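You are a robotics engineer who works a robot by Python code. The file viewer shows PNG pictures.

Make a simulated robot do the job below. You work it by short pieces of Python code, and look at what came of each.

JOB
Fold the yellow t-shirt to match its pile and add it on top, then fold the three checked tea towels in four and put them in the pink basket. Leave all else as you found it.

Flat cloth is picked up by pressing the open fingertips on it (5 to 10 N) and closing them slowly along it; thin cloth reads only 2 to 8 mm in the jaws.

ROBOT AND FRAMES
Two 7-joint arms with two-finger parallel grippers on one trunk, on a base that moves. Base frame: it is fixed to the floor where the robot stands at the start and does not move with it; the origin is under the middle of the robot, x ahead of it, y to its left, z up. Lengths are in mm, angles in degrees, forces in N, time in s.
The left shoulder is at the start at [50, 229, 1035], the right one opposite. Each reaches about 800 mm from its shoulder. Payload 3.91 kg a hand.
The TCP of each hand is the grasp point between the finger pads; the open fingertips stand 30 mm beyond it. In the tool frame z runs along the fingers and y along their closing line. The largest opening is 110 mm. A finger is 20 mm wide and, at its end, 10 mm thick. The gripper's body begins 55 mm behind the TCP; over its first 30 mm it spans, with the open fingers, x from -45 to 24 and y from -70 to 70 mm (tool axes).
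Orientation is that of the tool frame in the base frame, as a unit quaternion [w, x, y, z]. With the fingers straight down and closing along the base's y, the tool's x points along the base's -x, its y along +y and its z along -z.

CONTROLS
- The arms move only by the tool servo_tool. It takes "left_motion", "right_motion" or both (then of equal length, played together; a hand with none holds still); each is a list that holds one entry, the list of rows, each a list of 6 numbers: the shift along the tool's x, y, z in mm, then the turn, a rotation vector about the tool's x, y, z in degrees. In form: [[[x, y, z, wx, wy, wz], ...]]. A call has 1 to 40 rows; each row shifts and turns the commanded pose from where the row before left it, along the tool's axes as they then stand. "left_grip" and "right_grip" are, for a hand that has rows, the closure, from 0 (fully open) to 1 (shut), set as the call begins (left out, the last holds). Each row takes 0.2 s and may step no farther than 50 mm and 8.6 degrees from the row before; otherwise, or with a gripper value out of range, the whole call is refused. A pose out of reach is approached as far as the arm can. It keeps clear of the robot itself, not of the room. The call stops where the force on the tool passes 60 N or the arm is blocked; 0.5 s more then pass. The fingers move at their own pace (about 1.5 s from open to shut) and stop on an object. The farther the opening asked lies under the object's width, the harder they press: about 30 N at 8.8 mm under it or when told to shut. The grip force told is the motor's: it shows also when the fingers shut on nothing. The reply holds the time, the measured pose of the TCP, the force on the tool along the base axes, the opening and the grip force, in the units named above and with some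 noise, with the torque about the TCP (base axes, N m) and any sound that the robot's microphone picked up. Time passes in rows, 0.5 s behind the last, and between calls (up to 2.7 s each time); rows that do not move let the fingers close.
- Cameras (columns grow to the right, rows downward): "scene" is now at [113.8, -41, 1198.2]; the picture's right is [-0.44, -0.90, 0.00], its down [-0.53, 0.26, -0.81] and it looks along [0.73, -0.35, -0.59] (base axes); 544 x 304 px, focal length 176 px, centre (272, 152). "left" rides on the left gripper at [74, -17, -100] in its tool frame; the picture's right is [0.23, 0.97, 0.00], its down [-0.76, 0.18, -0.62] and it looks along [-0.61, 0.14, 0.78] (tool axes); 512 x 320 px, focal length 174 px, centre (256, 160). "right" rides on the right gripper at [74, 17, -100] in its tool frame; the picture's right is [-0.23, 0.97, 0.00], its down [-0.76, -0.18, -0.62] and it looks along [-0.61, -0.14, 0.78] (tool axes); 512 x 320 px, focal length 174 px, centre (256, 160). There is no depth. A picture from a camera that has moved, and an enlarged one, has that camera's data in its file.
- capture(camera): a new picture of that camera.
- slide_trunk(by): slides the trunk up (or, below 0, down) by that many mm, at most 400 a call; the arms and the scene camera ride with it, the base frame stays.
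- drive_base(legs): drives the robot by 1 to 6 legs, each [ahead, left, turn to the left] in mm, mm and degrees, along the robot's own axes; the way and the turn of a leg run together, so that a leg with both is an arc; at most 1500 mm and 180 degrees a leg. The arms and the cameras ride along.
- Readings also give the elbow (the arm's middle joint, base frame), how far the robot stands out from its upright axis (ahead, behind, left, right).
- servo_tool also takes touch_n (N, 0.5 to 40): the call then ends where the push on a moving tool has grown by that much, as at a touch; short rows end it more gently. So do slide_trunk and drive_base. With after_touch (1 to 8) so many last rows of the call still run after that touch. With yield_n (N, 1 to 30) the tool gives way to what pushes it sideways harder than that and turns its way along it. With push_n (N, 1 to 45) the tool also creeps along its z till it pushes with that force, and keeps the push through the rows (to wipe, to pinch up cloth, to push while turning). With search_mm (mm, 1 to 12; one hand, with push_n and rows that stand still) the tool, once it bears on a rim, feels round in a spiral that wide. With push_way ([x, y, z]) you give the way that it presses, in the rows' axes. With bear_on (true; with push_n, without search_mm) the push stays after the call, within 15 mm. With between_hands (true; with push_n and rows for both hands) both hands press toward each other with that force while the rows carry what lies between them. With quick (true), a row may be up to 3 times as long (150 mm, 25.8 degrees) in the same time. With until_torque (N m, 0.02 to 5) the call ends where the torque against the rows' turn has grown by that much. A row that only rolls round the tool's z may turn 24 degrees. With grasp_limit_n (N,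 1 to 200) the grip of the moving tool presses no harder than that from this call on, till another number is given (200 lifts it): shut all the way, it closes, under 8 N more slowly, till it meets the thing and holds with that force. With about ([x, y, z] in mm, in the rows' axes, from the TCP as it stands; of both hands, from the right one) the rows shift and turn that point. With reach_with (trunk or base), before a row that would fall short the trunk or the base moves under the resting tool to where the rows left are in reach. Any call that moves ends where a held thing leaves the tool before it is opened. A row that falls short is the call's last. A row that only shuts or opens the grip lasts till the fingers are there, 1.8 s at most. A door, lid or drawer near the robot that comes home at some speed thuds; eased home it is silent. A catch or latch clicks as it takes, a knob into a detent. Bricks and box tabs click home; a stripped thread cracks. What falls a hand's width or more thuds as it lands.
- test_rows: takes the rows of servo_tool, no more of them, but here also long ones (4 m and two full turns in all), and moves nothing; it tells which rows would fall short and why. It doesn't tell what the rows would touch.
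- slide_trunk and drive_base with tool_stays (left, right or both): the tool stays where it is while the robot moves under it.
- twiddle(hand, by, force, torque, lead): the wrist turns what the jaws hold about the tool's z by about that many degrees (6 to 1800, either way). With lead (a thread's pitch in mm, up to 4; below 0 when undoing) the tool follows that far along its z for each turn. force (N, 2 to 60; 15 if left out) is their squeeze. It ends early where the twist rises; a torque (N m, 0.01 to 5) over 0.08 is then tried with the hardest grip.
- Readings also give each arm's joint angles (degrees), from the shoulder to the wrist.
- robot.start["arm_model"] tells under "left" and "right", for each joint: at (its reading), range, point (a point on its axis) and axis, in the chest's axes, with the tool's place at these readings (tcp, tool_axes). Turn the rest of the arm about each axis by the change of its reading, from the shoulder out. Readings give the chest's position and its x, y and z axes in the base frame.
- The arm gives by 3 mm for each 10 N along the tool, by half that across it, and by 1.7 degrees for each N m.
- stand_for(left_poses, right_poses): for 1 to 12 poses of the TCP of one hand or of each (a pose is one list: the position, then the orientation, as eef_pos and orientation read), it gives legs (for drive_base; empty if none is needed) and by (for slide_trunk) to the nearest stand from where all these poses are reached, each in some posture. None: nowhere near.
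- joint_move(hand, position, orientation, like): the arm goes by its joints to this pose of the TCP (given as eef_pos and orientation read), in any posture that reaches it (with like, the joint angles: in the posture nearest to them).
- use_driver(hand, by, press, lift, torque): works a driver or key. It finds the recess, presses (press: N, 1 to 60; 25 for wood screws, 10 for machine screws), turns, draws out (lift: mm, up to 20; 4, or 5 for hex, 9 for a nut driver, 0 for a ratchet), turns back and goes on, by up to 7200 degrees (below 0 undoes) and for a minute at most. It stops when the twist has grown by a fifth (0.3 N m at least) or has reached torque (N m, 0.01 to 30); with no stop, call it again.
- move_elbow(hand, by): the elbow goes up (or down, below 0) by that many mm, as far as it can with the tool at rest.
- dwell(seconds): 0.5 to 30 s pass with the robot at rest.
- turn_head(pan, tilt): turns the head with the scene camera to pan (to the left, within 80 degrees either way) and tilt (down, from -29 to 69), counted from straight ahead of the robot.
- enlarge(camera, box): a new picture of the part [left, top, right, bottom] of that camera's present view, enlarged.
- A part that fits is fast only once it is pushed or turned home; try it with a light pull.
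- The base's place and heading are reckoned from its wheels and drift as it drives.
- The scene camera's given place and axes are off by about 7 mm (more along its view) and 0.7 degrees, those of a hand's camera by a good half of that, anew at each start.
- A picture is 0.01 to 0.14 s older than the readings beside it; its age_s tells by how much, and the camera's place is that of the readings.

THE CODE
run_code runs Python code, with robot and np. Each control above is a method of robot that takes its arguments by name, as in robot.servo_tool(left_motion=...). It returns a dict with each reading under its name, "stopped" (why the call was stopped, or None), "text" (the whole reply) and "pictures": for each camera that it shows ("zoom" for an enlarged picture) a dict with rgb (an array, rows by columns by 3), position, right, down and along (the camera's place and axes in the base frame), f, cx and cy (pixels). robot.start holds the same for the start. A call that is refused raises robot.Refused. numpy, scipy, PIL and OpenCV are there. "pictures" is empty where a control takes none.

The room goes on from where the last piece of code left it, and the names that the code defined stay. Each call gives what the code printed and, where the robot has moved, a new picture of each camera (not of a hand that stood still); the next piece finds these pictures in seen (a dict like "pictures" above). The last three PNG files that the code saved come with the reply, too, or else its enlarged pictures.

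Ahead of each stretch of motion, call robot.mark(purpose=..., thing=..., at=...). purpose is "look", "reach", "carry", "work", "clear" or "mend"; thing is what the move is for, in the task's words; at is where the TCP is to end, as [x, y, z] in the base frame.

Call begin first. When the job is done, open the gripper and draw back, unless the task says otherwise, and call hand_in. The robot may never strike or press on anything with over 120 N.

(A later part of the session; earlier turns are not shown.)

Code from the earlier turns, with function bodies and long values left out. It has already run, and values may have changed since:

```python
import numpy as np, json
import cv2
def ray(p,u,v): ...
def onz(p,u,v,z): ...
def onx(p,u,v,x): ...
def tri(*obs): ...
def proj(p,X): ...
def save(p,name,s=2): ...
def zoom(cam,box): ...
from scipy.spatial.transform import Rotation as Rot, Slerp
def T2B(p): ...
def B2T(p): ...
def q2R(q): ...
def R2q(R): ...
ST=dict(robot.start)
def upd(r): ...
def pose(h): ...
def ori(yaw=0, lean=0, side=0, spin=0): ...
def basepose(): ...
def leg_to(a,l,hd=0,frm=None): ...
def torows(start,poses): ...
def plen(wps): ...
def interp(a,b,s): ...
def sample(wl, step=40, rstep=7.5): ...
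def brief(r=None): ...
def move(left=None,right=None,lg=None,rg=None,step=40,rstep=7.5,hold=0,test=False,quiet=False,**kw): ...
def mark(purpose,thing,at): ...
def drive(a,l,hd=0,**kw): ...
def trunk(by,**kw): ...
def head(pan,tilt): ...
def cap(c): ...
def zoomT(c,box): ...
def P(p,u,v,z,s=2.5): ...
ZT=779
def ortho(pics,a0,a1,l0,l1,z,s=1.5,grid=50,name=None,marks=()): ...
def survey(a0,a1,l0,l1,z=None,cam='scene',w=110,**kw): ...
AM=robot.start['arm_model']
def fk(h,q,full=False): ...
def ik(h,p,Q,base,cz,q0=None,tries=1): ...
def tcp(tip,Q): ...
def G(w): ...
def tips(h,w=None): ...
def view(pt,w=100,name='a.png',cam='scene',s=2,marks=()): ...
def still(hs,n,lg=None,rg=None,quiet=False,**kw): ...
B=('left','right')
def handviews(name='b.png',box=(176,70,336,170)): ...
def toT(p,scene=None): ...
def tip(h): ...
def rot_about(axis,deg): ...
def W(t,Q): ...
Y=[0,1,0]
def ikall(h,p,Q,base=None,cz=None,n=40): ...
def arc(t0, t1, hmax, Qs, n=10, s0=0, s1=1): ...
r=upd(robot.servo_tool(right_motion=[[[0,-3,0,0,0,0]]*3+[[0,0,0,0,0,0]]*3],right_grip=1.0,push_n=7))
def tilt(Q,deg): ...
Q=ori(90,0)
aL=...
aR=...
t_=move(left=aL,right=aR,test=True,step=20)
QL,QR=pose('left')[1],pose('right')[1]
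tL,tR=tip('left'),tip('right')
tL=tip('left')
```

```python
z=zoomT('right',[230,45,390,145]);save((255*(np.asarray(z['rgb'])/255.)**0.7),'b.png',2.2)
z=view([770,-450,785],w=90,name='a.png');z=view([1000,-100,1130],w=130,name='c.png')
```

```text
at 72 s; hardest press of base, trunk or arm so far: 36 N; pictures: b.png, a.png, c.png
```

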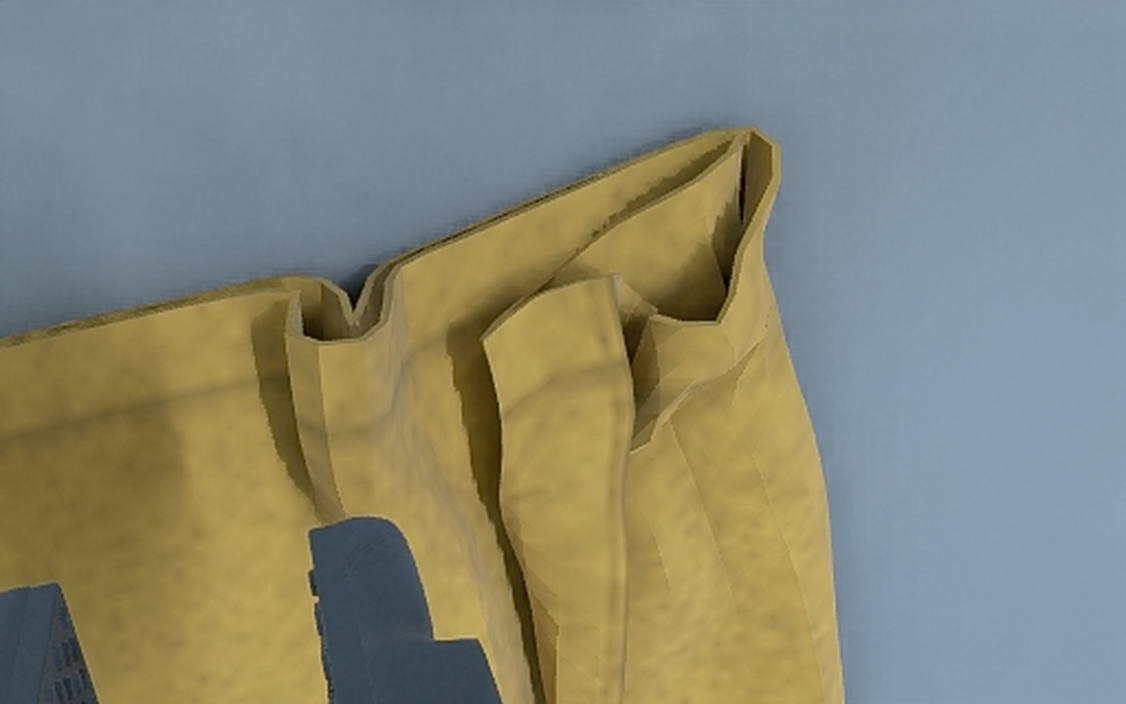

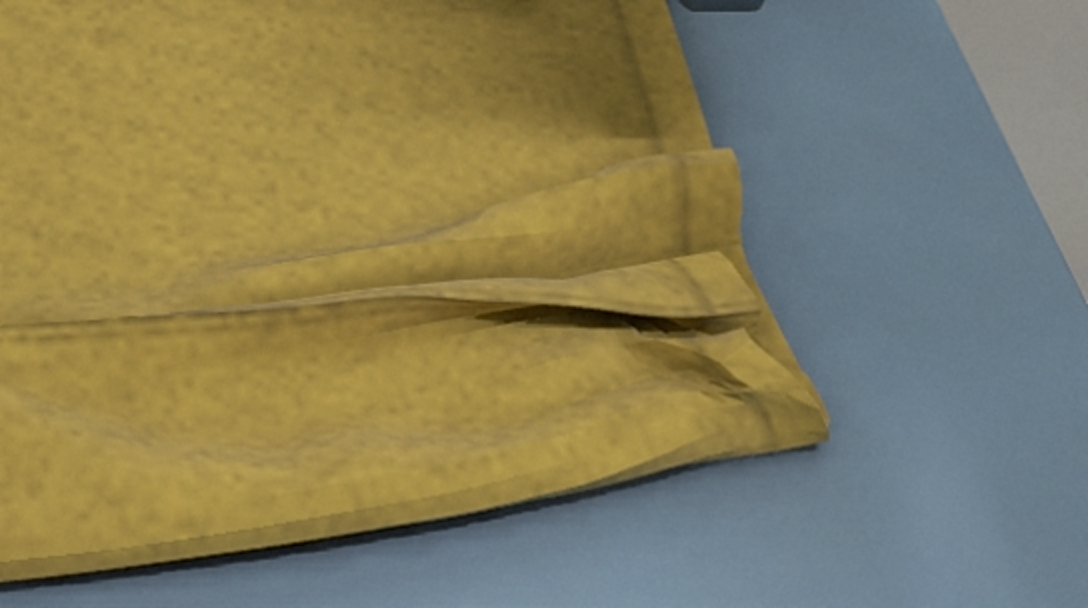

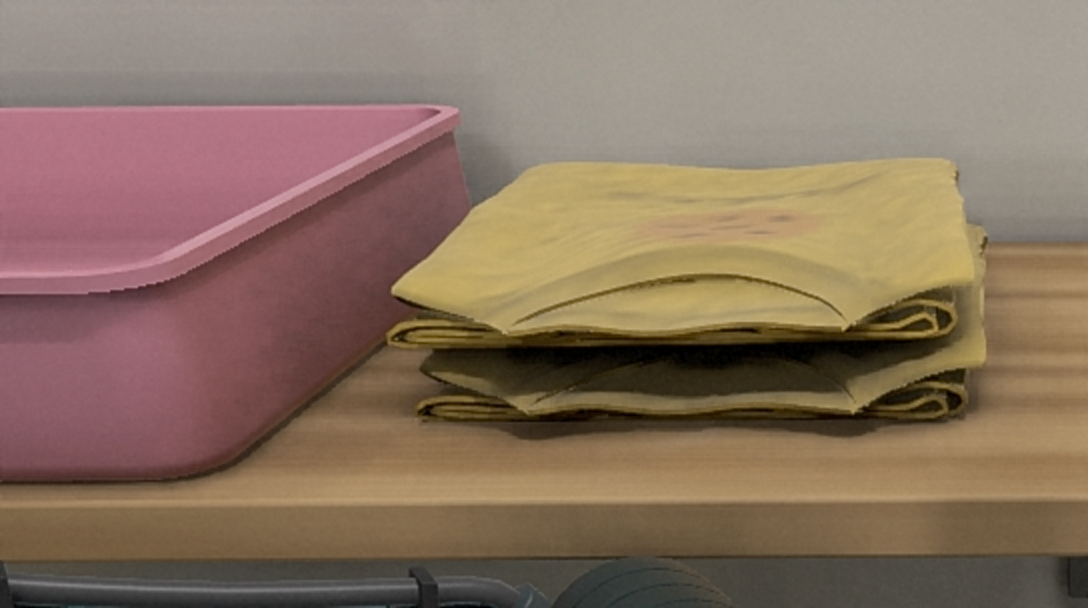

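```python
BOX=dict(shelf=([886,-325,1083],[1215,900,1110]),wall=([1203,-2000,0],[1400,2000,2500]),table=([594,-597,750],[1192,617,779]),basket=([900,-50,1108],[1200,335,1178]),pile=([945,-250,1108],[1170,-55,1147]),brk=([1020,-275,1000],[1210,-235,1090]),lwall=([300,1005,0],[1400,1200,2500]))
def dbox(p,b): 
    lo,hi=np.array(b[0]),np.array(b[1]);d=np.maximum(lo-p,p-hi)
    return np.linalg.norm(np.maximum(d,0))+min(d.max(),0)
def jac_ik(h,p,Q,base,cz,q,it=25):
    Rb=Rot.from_euler('z',base[2] if len(base)>2 else 0,degrees=True).as_matrix()
    o=np.array([base[0],base[1],cz]);pl=Rb.T@(np.array(p,float)-o);Ql=Rb.T@Q;m=AM[h];rg=np.array(m['range']);q=np.array(q,float)
    for k in range(it):
        Rm=np.eye(3);t=np.zeros(3);ps=[];axs=[]
        for i in range(7):
            ax=np.array(m['axis'][i]);ax=ax/np.linalg.norm(ax);pp=np.array(m['point'][i]);ps.append(Rm@pp+t);axs.append(Rm@ax)
            Ri=cv2.Rodrigues(ax*np.radians(q[i]-m['at'][i]))[0];t=t+Rm@(pp-Ri@pp);Rm=Rm@Ri
        P_=Rm@np.array(m['tcp'])+t;Qc=Rm@np.array(m['tool_axes']).T
        e=np.r_[pl-P_,200*Rot.from_matrix(Ql@Qc.T).as_rotvec()]
        if np.linalg.norm(e)<0.5:break
        J=np.array([np.r_[np.cross(a,P_-b),200*a] for a,b in zip(axs,ps)]).T
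        free=np.ones(7)
        for _ in range(2):
            Jf=J*free;dq=np.degrees(Jf.T@np.linalg.solve(Jf@Jf.T+100*np.eye(6),e));dq*=min(1,15/max(1e-6,abs(dq).max()))
            hit=((q+dq<rg[:,0])|(q+dq>rg[:,1]))&((q<=rg[:,0]+.01)|(q>=rg[:,1]-.01))
            if not hit.any():break
            free[hit]=0
        q=np.clip(q+dq,rg[:,0],rg[:,1])
    return np.linalg.norm(e),q,Rb@ps[3]+o
def spheres(h,p,Q,el=None,w=50):
    s=-17 if h=='left' else 17
    L_=[('finger',(0,y,z),r) for y in(-w/2-6,w/2+6) for z,r in((22,8),(0,11),(-30,13))]
    L_+=[('body',(x,y,z),18) for x in(-28,8) for y in(-56,0,56) for z in(-72,-100)]+[('neck',(0,0,-135),48),('wrist',(0,0,-190),66),('cam',(84,s,-104),30)]
    out=[(n,p+Q@np.array(c,float),r) for n,c,r in L_]
    if el is not None:
        wr=p-190*Q[:,2];out+=[('forearm',wr+(el-wr)*f,58) for f in(.2,.4,.6,.8)]+[('elbow',el,72)]
    return out
def check(left=None,right=None,base=None,cz=None,start=None,q0=None,w=50,verbose=True,skip=()):
    base=basepose() if base is None else base;cz=ST['chest position'][2] if cz is None else cz
    wl={h:[(start or {}).get(h) or pose(h)]+list(x) for h,x in(('left',left),('right',right)) if x is not None}
    Pp=sample(wl,25,7);n=len(next(iter(Pp.values())));worst={};err={};qs={};Sp={}
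    for h in B:
        q=(q0 or {}).get(h,ST[h+'_joint angles']);Sp[h]=[];err[h]=0
        for i,(p,Q) in enumerate(Pp[h] if h in Pp else [(start or {}).get(h) or pose(h)]):
            e,q,el=jac_ik(h,p,Q,base,cz,q);err[h]=max(err[h],e);S_=spheres(h,p,Q,el,w);Sp[h].append(S_)
            if h in Pp:
              for nm,c_,r in S_:
                for bn,b in BOX.items():
                    if (nm=='finger' and bn=='table') or bn in skip or (nm,bn) in skip:continue
                    d=dbox(c_,b)-r;k=(h[0],nm,bn)
                    if d<worst.get(k,(1e9,))[0]:worst[k]=(d,i)
        qs[h]=q
    for i in range(n):
        A=Sp['left'][min(i,len(Sp['left'])-1)];C=Sp['right'][min(i,len(Sp['right'])-1)]
        D=np.linalg.norm(np.array([a[1] for a in A])[:,None]-np.array([a[1] for a in C])[None],axis=2)-np.array([a[2] for a in A])[:,None]-np.array([a[2] for a in C])[None]
        if D.min()<worst.get(('arms','',''),(1e9,))[0]:worst[('arms','','')]=(D.min(),i)
    bad=sorted([(round(v[0]),k,v[1]) for k,v in worst.items() if v[0]<35])
    if verbose:print(' check n=%d'%n,bad[:6],'ik',{h[0]:(round(err[h]),qs[h].round().astype(int).tolist()) for h in wl})
    return min([v[0] for v in worst.values()]),qs
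def go(left=None,right=None,purpose=None,thing=None,margin=8,w=50,skip=(),force=False,dry=False,**kw):
    m,_=check(left,right,w=w,skip=skip)
    wl={h:[pose(h)]+list(x) for h,x in(('left',left),('right',right)) if x is not None}
    Pp=sample(wl,kw.get('step',40),kw.get('rstep',7.5))
    if len(next(iter(Pp.values())))>40: Pp=sample(wl,max(60,kw.get('step',40)*2),15)
    t=robot.test_rows(**{h+'_motion':[torows(wl[h][0],Pp[h])[:40]] for h in wl})['text']
    ok='every row' in t and m>=margin
    if 'every row' not in t:print(' ',t)
    if dry:return ok
    if not(ok or force): raise RuntimeError('not moved: clearance %.0f'%m)
    if purpose: mark(purpose,thing or THING,(left or right)[-1][0])
    r=move(left,right,**kw)
    if r['stopped'] and 'touch_n' not in kw: raise RuntimeError('stopped')
    return r
THING='yellow t-shirt'
QLf=ori(90,-35)
pl=[W([830,-170,845],ori(20,0)),W([850,-175,830],QLf)]
pr=[W([790,-492,840],ori(90,0)),W([746,-488,812],ori(90,0))]
go(pl,pr,dry=True)
for bs,cz in(((385,-285,0),1050),((385,-285,0),1105),((400,-285,0),1080)):
    print(bs,cz);check(left=[W([1015,-176,800],QLf),W([1015,-176,783],QLf),W([950,-176,840],tilt(QLf,-25)),W([873,-176,900],tilt(QLf,-45)),W([755,-176,795],tilt(QLf,-40))],right=[W([930,-495,800],ori(90,0)),W([930,-495,783],ori(90,0)),W([900,-495,800],tilt(ori(90,0),-10)),W([873,-495,820],tilt(ori(90,0),-20)),W([835,-495,790],tilt(ori(90,0),-38))],base=bs,cz=cz,start=dict(left=pl[-1],right=pr[-1]))
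```

```text
check n=18 [(-22, ('l', 'wrist', 'shelf'), 9), (16, ('l', 'forearm', 'shelf'), 11), (25, ('l', 'wrist', 'basket'), 13)] ik {'l': (0, [86, 41, -102, 83, 120, -54, 119]), 'r': (0, [103, 46, -120, 111, 91, -67, -27])}
(385, -285, 0) 1050
 check n=23 [(12, ('l', 'wrist', 'shelf'), 0), (14, ('l', 'body', 'table'), 22), (17, ('l', 'forearm', 'shelf'), 2)] ik {'l': (0, [64, 70, -94, 142, 26, -38, 172]), 'r': (0, [104, 55, -126, 133, 37, -65, 6])}
(385, -285, 0) 1105
 check n=23 [(8, ('l', 'forearm', 'shelf'), 5), (12, ('l', 'wrist', 'shelf'), 0), (14, ('l', 'body', 'table'), 22)] ik {'l': (0, [48, 67, -88, 136, 16, -34, 172]), 'r': (0, [95, 52, -128, 129, 27, -63, 11])}
(400, -285, 0) 1080
 check n=23 [(10, ('l', 'forearm', 'shelf'), 4), (12, ('l', 'wrist', 'shelf'), 0), (14, ('l', 'body', 'table'), 22)] ik {'l': (0, [49, 70, -87, 141, 18, -37, 172]), 'r': (0, [99, 55, -128, 134, 29, -65, 10])}
at 72 s; hardest press of base, trunk or arm so far: 36 N; pictures: scene
```

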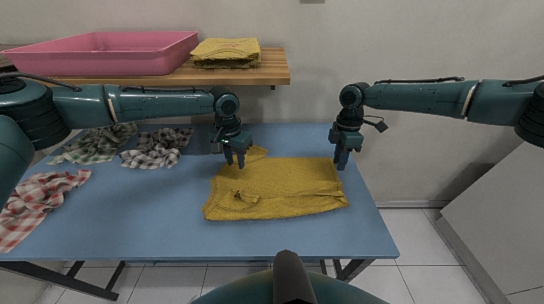

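```python
QLf=ori(-90,27)
pl=[W([805,-170,842],ori(-35,5)),W([800,-180,835],QLf)]
pr=[W([790,-492,835],ori(90,0)),W([747,-487,810],ori(90,0))]
for bs,cz in(((385,-285,0),1050),((395,-285,0),1050)):
    print(bs,cz);check(left=[W([930,-176,800],QLf),W([1015,-176,795],QLf),W([1015,-176,783],QLf),W([950,-176,840],tilt(ori(-90,15),-35)),W([873,-176,900],tilt(ori(-90,5),-45)),W([755,-176,795],tilt(ori(-90,0),-38))],right=[W([900,-495,810],ori(90,0)),W([930,-495,795],ori(90,0)),W([930,-495,783],ori(90,0)),W([900,-495,800],tilt(ori(90,0),-10)),W([873,-495,820],tilt(ori(90,0),-20)),W([835,-495,790],tilt(ori(90,0),-38))],base=bs,cz=cz,start=dict(left=pl[-1],right=pr[-1]))
go(pl,pr,'mend',margin=-12,rg=G(8))
ortho([zoomT('right',[130,20,400,188])],670,850,-570,-380,ZT+6,name='c.png',s=3.5,grid=20,marks=tips('right'));
```

```text
(385, -285, 0) 1050
 check n=26 [(6, ('l', 'wrist', 'shelf'), 13), (10, ('l', 'forearm', 'shelf'), 12)] ik {'l': (0, [96, 32, -117, 142, 39, -88, 28]), 'r': (0, [104, 55, -126, 133, 37, -65, 6])}
(395, -285, 0) 1050
 check n=26 [(6, ('l', 'wrist', 'shelf'), 13), (9, ('l', 'forearm', 'shelf'), 12)] ik {'l': (0, [95, 31, -117, 144, 38, -90, 30]), 'r': (0, [104, 56, -126, 135, 36, -66, 7])}
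 check n=11 [(8, ('l', 'wrist', 'shelf'), 0)] ik {'l': (0, [87, 45, -99, 98, 104, -58, -43]), 'r': (0, [103, 45, -121, 111, 91, -67, -27])}
t 74.5
 l [ 799.3 -166.4  861.8] z->[ 0.   -0.45 -0.89] F[ 1.5 -0.4  1.1] w29.6 g0 j[ 86  45 -99  99 103 -58 -42]
 r [ 747.2 -487.   840.1] z->[-0. -0. -1.] F[-0.1 -0.   0.2] w7.7 g0 j[ 102   46 -120  111   91  -68  -27]
 base [ 327. -285.    0.] chest z 1106
 left joints allow a turn about the tool's z of: [130.0, -240.0] | right joints allow a turn about the tool's z of: [200.0, -140.0] | hardest press of base, trunk or arm so far: 36 N | stops so far: 1
at 74 s; hardest press of base, trunk or arm so far: 36 N; pictures: scene, right, left, c.png
```

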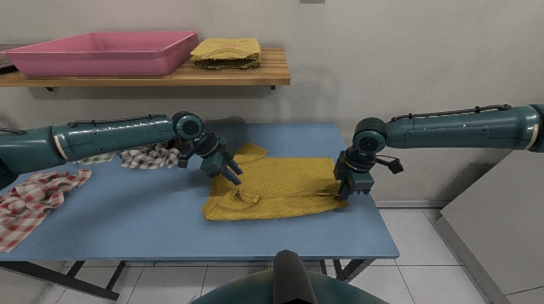

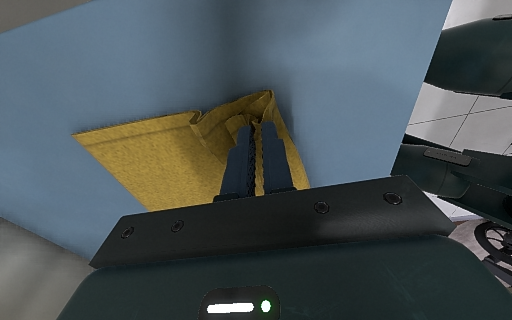

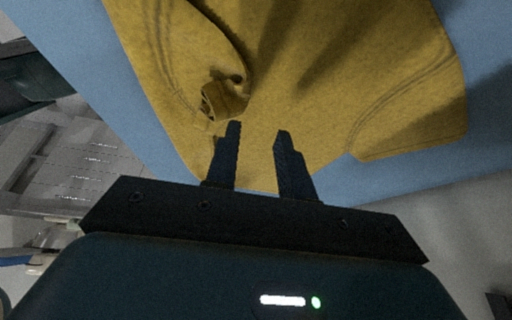

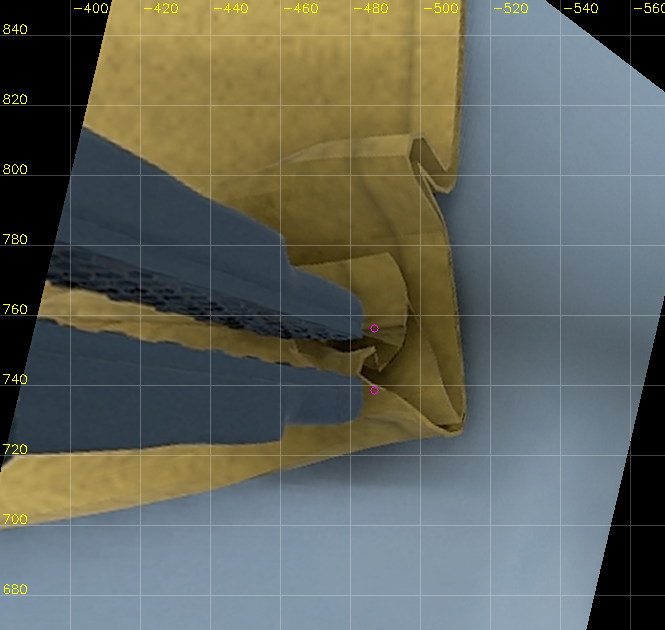

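```python
Q=ori(90,0)
mark('mend',THING,[710,-490,815])
move(right=[W([744,-491,792],Q)],step=10,quiet=True)
still(['right'],5,push_n=4)
r=upd(robot.servo_tool(right_motion=[[[0,34/5,0,0,0,0]]*5],push_n=4));brief(r)
t=tip('right')
go(right=[W(t+[0,0,35],Q),W([850,-495,830],Q)],purpose='reach',rg=G(30),step=25)
pics1=survey(600,1100,-560,-20,name='a.png',s=1.8,marks=tips('left')+tips('right'))
z=zoomT('right',[230,25,430,150]);save((255*(np.asarray(z['rgb'])/255.)**0.7),'b.png',2)
```

```text
t 76.6
 l [ 799.3 -166.4  861.8] z->[ 0.   -0.45 -0.89] F[ 1.2 -0.5  1.1] w29.6 g0 j[ 86  45 -99  99 104 -58 -42]
 r [ 744.5 -490.7  816. ] z->[-0. -0. -1.] F[-0.1 -0.1  1. ] w7.7 g0 j[  99   46 -121  110   88  -65  -27]
 base [ 327. -285.    0.] chest z 1106
 right joints allow a turn about the tool's z of: [200.0, -140.0] | hardest press of base, trunk or arm so far: 36 N | stops so far: 1
t 78.1
 l [ 799.3 -166.3  861.8] z->[ 0.   -0.45 -0.89] F[ 1.4 -0.4  1.1] w29.6 g0 j[ 86  45 -99  99 104 -58 -42]
 r [ 710.4 -490.8  812.7] z->[-0.  0. -1.] F[1.2 0.2 2.8] w7.9 g0 j[  99   49 -122  118   84  -65  -21]
 base [ 327. -285.    0.] chest z 1106
 right joints allow a turn about the tool's z of: [190.0, -150.0] | hardest press of base, trunk or arm so far: 36 N | stops so far: 1
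 check n=8 [] ik {'r': (0, [99, 37, -115, 85, 100, -72, -45])}
t 80.2
 l [ 799.3 -166.4  862. ] z->[ 0.   -0.45 -0.89] F[ 1.5 -0.4  1.1] w29.6 g0 j[ 86  45 -99  99 104 -58 -42]
 r [ 849.9 -495.2  859. ] z->[-0. -0. -1.] F[-0.3  0.1  0.2] w29.9 g0 j[  98   37 -113   85   99  -73  -44]
 base [ 327. -285.    0.] chest z 1106
 right joints allow a turn about the tool's z of: [220.0, -120.0] | hardest press of base, trunk or arm so far: 36 N | stops so far: 1
at 80 s; hardest press of base, trunk or arm so far: 36 N; pictures: scene, right, a.png, b.png
```

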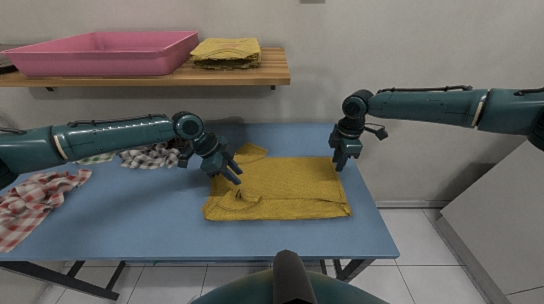

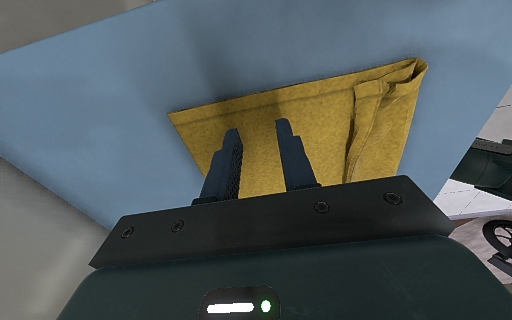

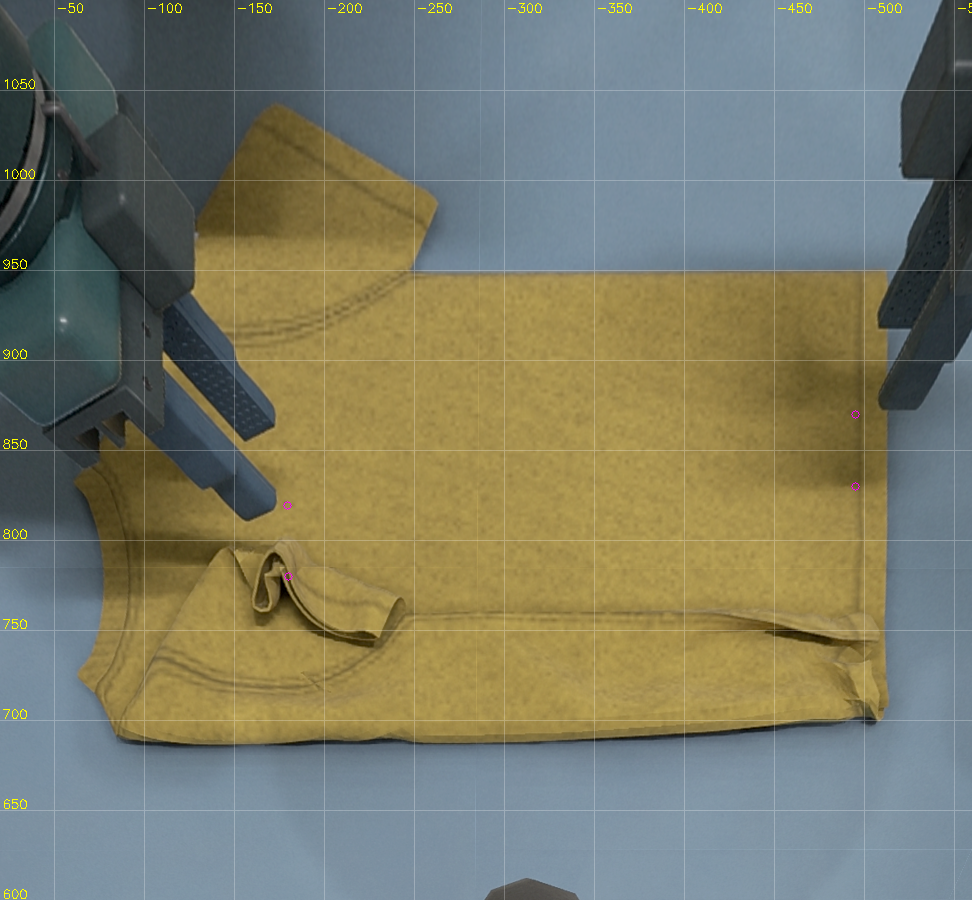

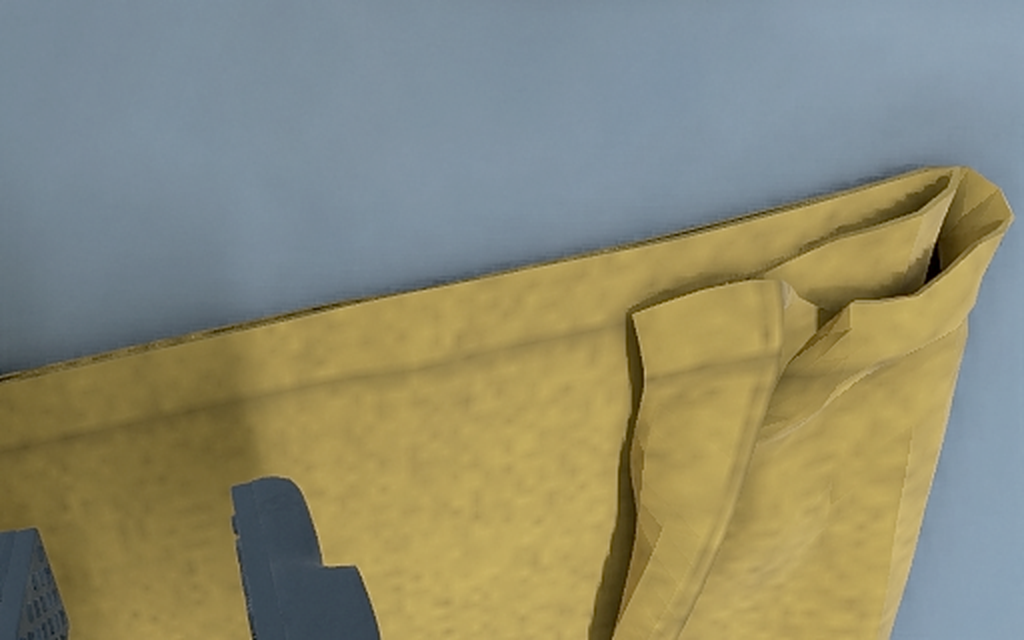

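```python
QLf=ori(-90,27);Q=ori(90,0)
go([W([655,-180,885],QLf)],[W([830,-495,885],Q)],'reach',quiet=True)
trunk(-50);drive(388,-285,0)
go([W([718,-180,801],QLf),W([850,-180,797],QLf),W([930,-178,800],QLf)],[W([895,-495,825],Q),W([925,-495,812],Q),W([930,-495,805],Q)],'work',step=22)
pics1=survey(600,1100,-560,-20,name='a.png',s=1.8,marks=tips('left')+tips('right'))
ortho([zoomT('right',[130,20,400,188])],850,1000,-570,-400,ZT+3,name='c.png',s=3.5,grid=20,marks=tips('right'));
ortho([cap('left')],880,1080,-300,-80,ZT+3,name='b.png',s=3.5,grid=20,marks=tips('left'));
```

```text
check n=7 [] ik {'l': (0, [94, 59, -100, 133, 95, -58, -19]), 'r': (0, [105, 40, -112, 92, 101, -78, -42])}
t 82.7
 l [ 655.5 -165.5  862.3] z->[-0.   -0.46 -0.89] F[ 1.4 -0.4  1. ] w29.6 g0 j[  94   60 -100  133   96  -58  -20]
 r [ 830.  -495.6  865.6] z->[ 0. -0. -1.] F[ 0.1 -0.2  0.2] w29.9 g0 j[ 106   40 -113   92  102  -77  -42]
 base [ 326.9 -285.     0. ] chest z 1056
 hardest press of base, trunk or arm so far: 36 N | stops so far: 1
t 83.9
 l [ 715.6 -165.5  861.7] z->[-0.   -0.46 -0.89] F[ 1.5 -0.2  1. ] w29.6 g0 j[  94   60 -100  133   96  -58  -20]
 r [ 890.8 -495.2  864.8] z->[ 0. -0. -1.] F[-0.   0.1  0.1] w29.9 g0 j[ 106   40 -113   92  102  -77  -42]
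 base [ 389.1 -284.1   -0.1] chest z 1056
 hardest press of base, trunk or arm so far: 36 N | stops so far: 1
 check n=10 [(20, ('l', 'forearm', 'shelf'), 9), (21, ('l', 'wrist', 'shelf'), 9)] ik {'l': (0, [87, 36, -96, 79, 110, -64, -53]), 'r': (0, [101, 35, -113, 80, 102, -75, -48])}
t 86.8
 l [ 930.3 -165.1  826.2] z->[-0.01 -0.45 -0.89] F[ 1.4 -0.6  1.2] w29.6 g0 j[ 86  36 -96  79 110 -65 -53]
 r [ 930.3 -494.9  835.1] z->[ 0. -0. -1.] F[-0.2  0.   0.2] w29.9 g0 j[ 101   34 -113   80  102  -75  -48]
 base [ 389.3 -284.1   -0.1] chest z 1056
 left joints allow a turn about the tool's z of: [120.0, -250.0] | right joints allow a turn about the tool's z of: [230.0, -120.0] | hardest press of base, trunk or arm so far: 36 N | stops so far: 1
at 87 s; hardest press of base, trunk or arm so far: 36 N; pictures: scene, right, left, a.png, c.png, b.png
```

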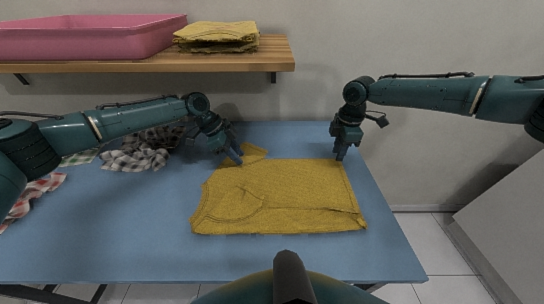

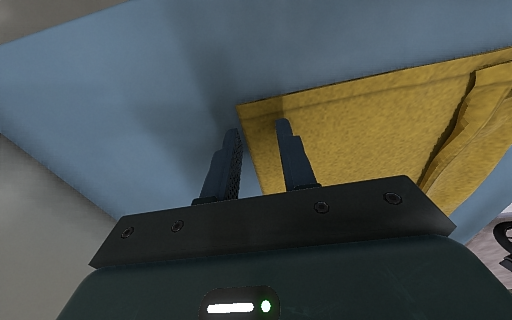

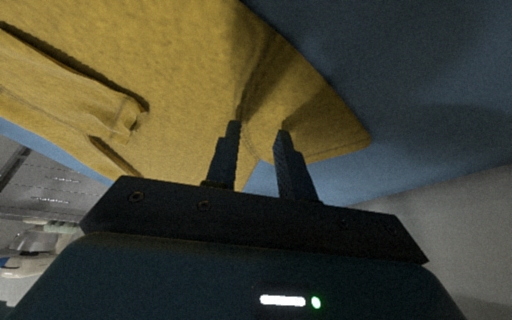

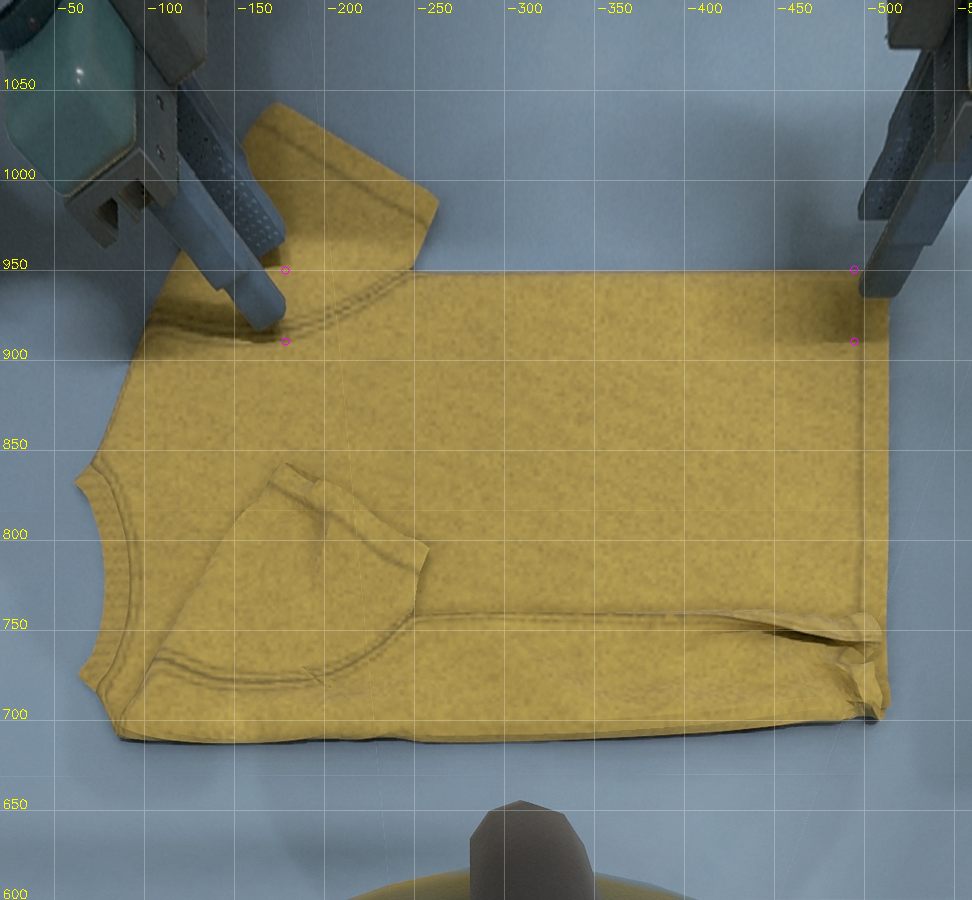

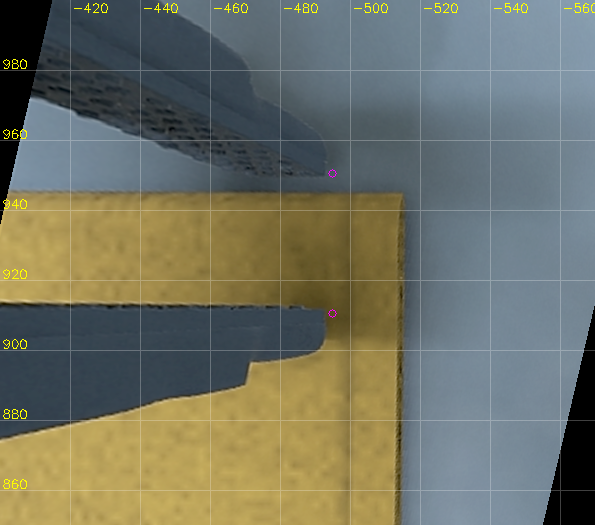

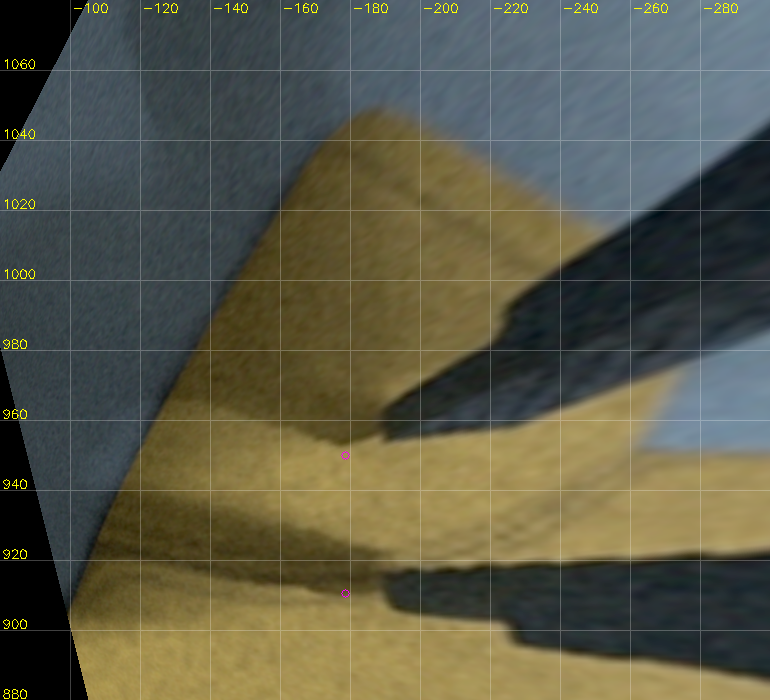

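```python
def pinch(sh,n=7,rows=4,quiet=False):
    # sh: dict hand -> shift (table frame) made while closing
    hs=list(sh);still(hs,5,push_n=n,quiet=True);a={}
    for h in hs:
        d=pose(h)[1].T@np.array(sh[h],float)/rows;a[h+'_motion']=[[[float(x) for x in d]+[0,0,0]]*rows+[[0]*6]*3];a[h+'_grip']=1.0
    r=upd(robot.servo_tool(**a,push_n=n))
    if not quiet:brief(r)
    return r
go([W([1005,-184,800],QLf),W([1014,-185,795],QLf)],[W([924,-499,795],Q),W([923,-499,788],Q)],'reach',step=22,lg=G(33),rg=G(33),quiet=True)
pinch(dict(left=[-12,0,0],right=[-12,0,0]),rows=3)
handviews();print(tip('left'),tip('right'))
```

```text
check n=4 [(15, ('l', 'forearm', 'shelf'), 2), (21, ('l', 'wrist', 'shelf'), 2)] ik {'l': (0, [85, 19, -93, 45, 115, -72, -69]), 'r': (0, [100, 36, -114, 82, 101, -73, -47])}
t 90.8
 l [1003.3 -175.9  816.4] z->[ 0.01 -0.46 -0.89] F[ 2.7 -0.3  8.9] w3.4 g9 j[ 83  22 -91  51 112 -71 -66]
 r [ 912.4 -499.   809.1] z->[ 0. -0. -1.] F[ 1.6 -0.4  6.5] w4.7 g8 j[  99   37 -114   85   99  -72  -45]
 base [ 389.3 -284.1   -0.1] chest z 1056
 left joints allow a turn about the tool's z of: [100.0, -250.0] | right joints allow a turn about the tool's z of: [220.0, -120.0] | hardest press of base, trunk or arm so far: 36 N | stops so far: 1
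[1003.6357954  -189.6318965   789.72136339] [ 912.45780976 -499.00194824  779.10006001]
at 91 s; hardest press of base, trunk or arm so far: 36 N; pictures: scene, right, left, b.png
```

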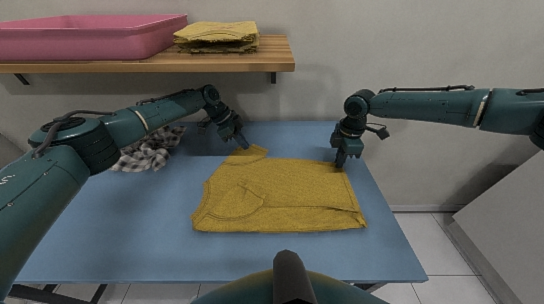

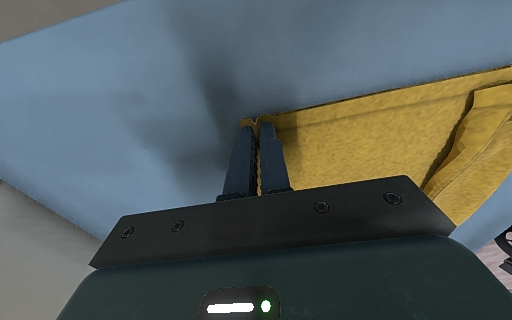

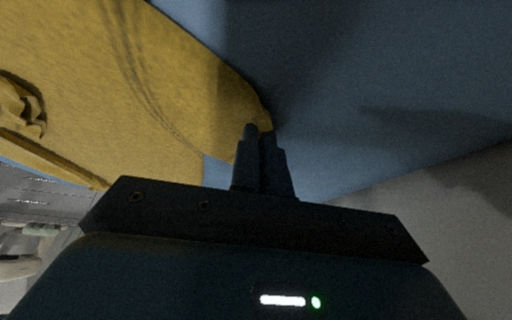

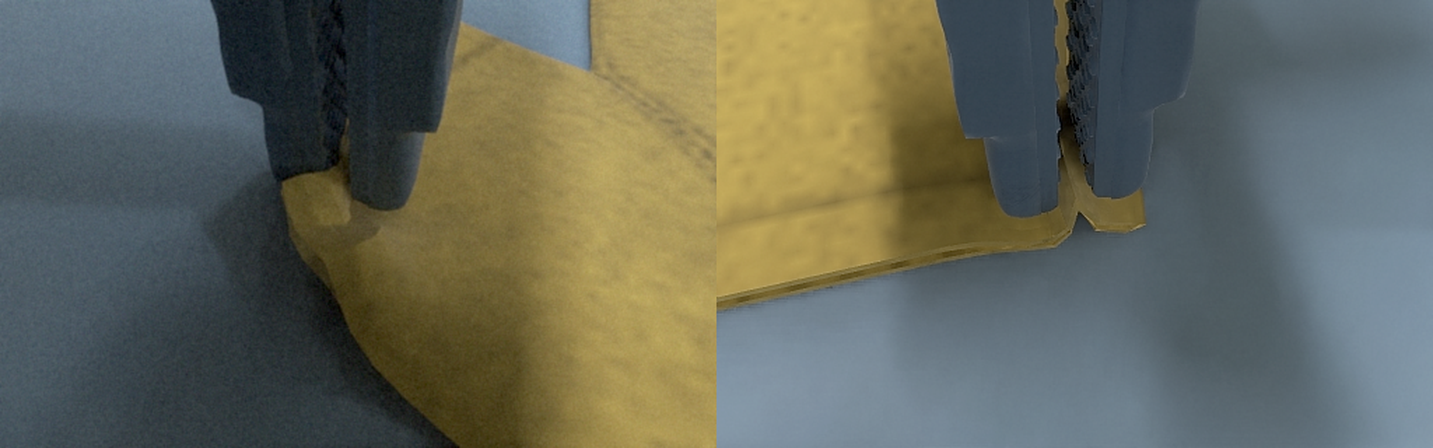

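```python
pics1=survey(600,1100,-560,-20,name='c.png',s=1.6,marks=tips('left')+tips('right'))
aL=[W([980,-188,812],tilt(ori(-90,25),-18)),W([945,-187,843],tilt(ori(-90,20),-38)),W([890,-186,892],tilt(ori(-90,10),-48)),W([860,-186,890],tilt(ori(-90,6),-48)),W([815,-186,848],tilt(ori(-90,0),-44)),W([768,-186,803],tilt(ori(-90,0),-38))]
aR=[W([904,-499,788],tilt(Q,-5)),W([893,-499,799],tilt(Q,-12)),W([878,-499,813],tilt(Q,-20)),W([870,-499,813],tilt(Q,-26)),W([860,-499,803],tilt(Q,-32)),W([850,-499,793],tilt(Q,-38))]
go(aL,aR,'work',step=20,rstep=6,hold=1,w=5)
pics1=survey(600,1100,-560,-20,name='a.png',s=1.8,marks=tips('left')+tips('right'));handviews(box=(130,30,400,198))
```

```text
check n=15 [(12, ('l', 'wrist', 'shelf'), 3), (16, ('l', 'forearm', 'shelf'), 2)] ik {'l': (0, [89, 33, -109, 140, 38, -92, 22]), 'r': (0, [100, 56, -122, 131, 37, -64, 2])}
t 94.9
 l [ 748.1 -185.6  823.3] z->[ 0.61  0.   -0.79] F[-0.2  0.3  0.1] w3.2 g8 j[  86   34 -108  140   37  -93   21]
 r [ 830.2 -498.7  813.6] z->[ 0.61  0.   -0.79] F[ 0.  -0.1  1. ] w4.5 g7 j[ 100   56 -122  131   37  -64    2]
 base [ 389.3 -284.1   -0.1] chest z 1056
 left joints allow a turn about the tool's z of: [230.0, -230.0] | right joints allow a turn about the tool's z of: [190.0, -190.0] | hardest press of base, trunk or arm so far: 36 N | stops so far: 1
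at 95 s; hardest press of base, trunk or arm so far: 36 N; pictures: scene, right, left, c.png, a.png, b.png
```

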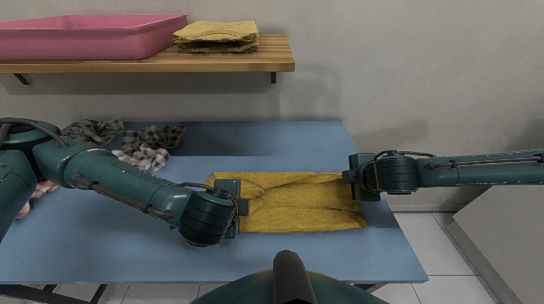

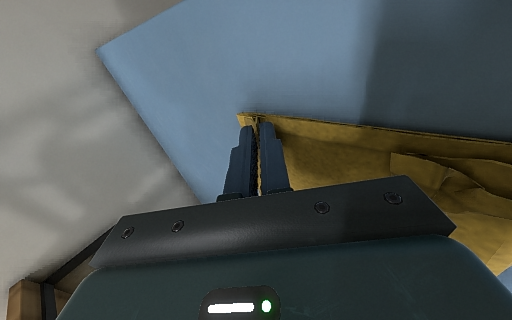

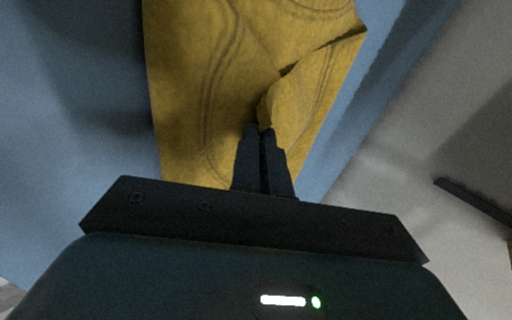

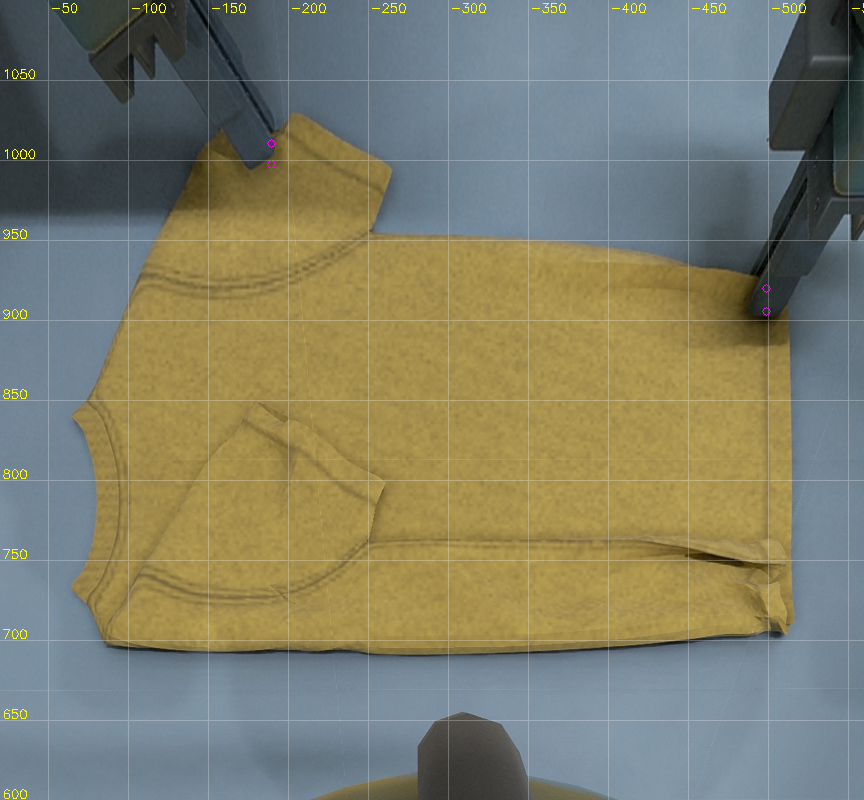

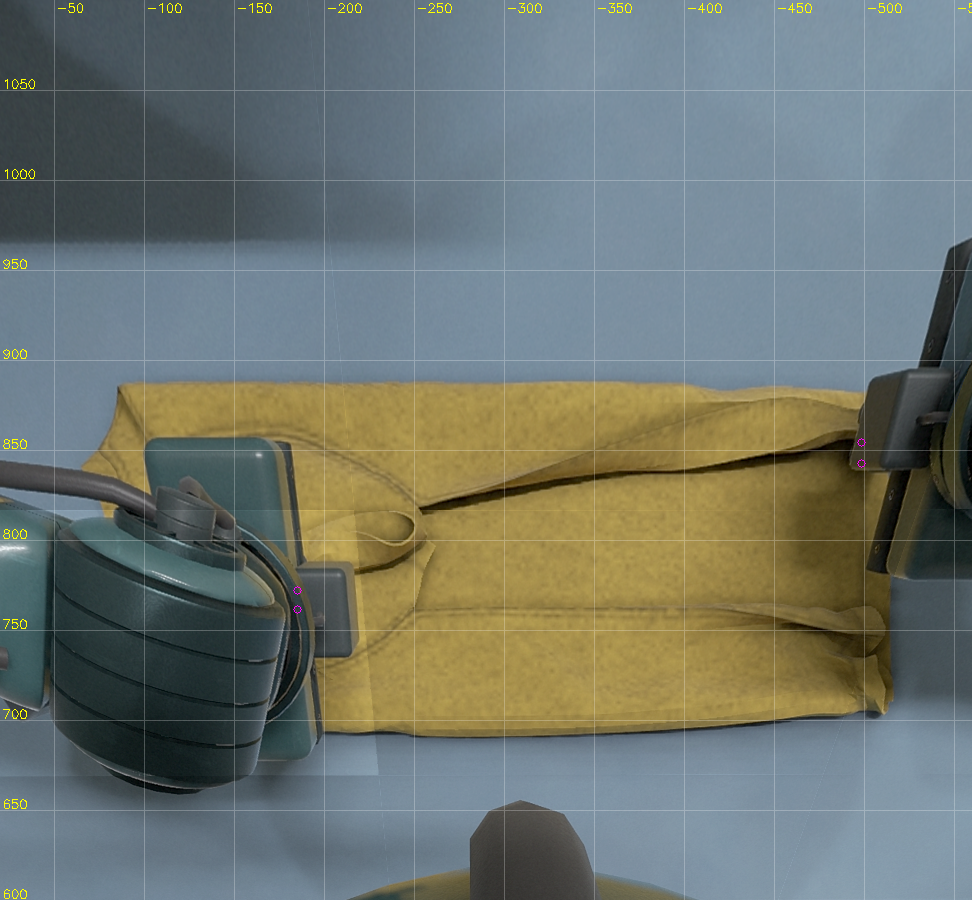

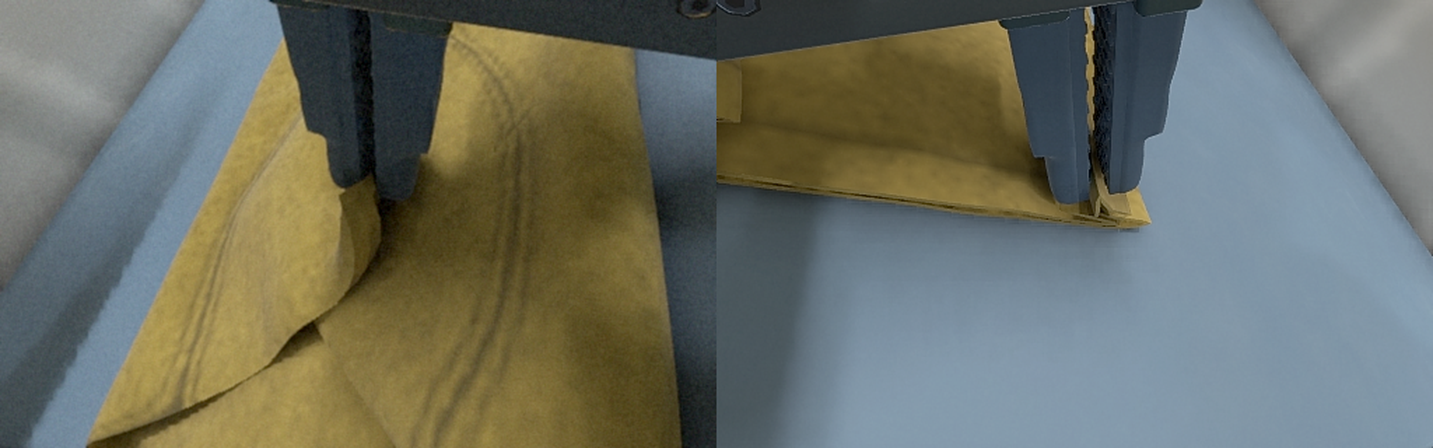

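```python
QL,QR=pose('left')[1],pose('right')[1];tL,tR=tip('left'),tip('right')
go([W(tL+[-15,0,-1],QL)],[W(tR+[-8,0,1],QR)],'work',step=8,quiet=True,w=5)
tL,tR=tip('left'),tip('right')
mark('clear',THING,tcp(tL+[-30,0,45],QL))
move([W(tL+[-2,0,3],QL),W(tL+[-14,0,18],QL),W(tL+[-25,0,45],QL)],[W(tR+[-2,0,3],QR),W(tR+[-12,0,18],QR),W(tR+[-20,0,45],QR)],lg=G(26),rg=G(26),step=10)
pics1=survey(600,1000,-560,-20,name='a.png',s=1.8,marks=tips('left')+tips('right'));handviews(box=(130,30,400,198))
```

```text
check n=1 [] ik {'l': (0, [86, 32, -108, 142, 37, -96, 23]), 'r': (0, [100, 57, -122, 132, 37, -65, 3])}
t 96.8
 l [ 727.  -186.4  831.2] z->[ 0.61  0.01 -0.79] F[-0.3  0.4  0. ] w26.3 g0 j[  86   32 -107  144   38  -97   24]
 r [ 813.5 -499.8  827.4] z->[ 0.61  0.   -0.79] F[ 0.1 -0.2  0. ] w26.5 g0 j[ 101   58 -121  135   38  -67    2]
 base [ 389.3 -284.1   -0.1] chest z 1056
 left hand out of reach, approached as far as the arm can: row 2 (row 2: joint 4 at its end (1 is at the shoulder); short by 6.0 mm and 0.0 degrees) | left joints allow a turn about the tool's z of: [250.0, -180.0] | right joints allow a turn about the tool's z of: [190.0, -190.0] | hardest press of base, trunk or arm so far: 36 N | stops so far: 1
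at 97 s; hardest press of base, trunk or arm so far: 36 N; pictures: scene, right, left, a.png, b.png
```

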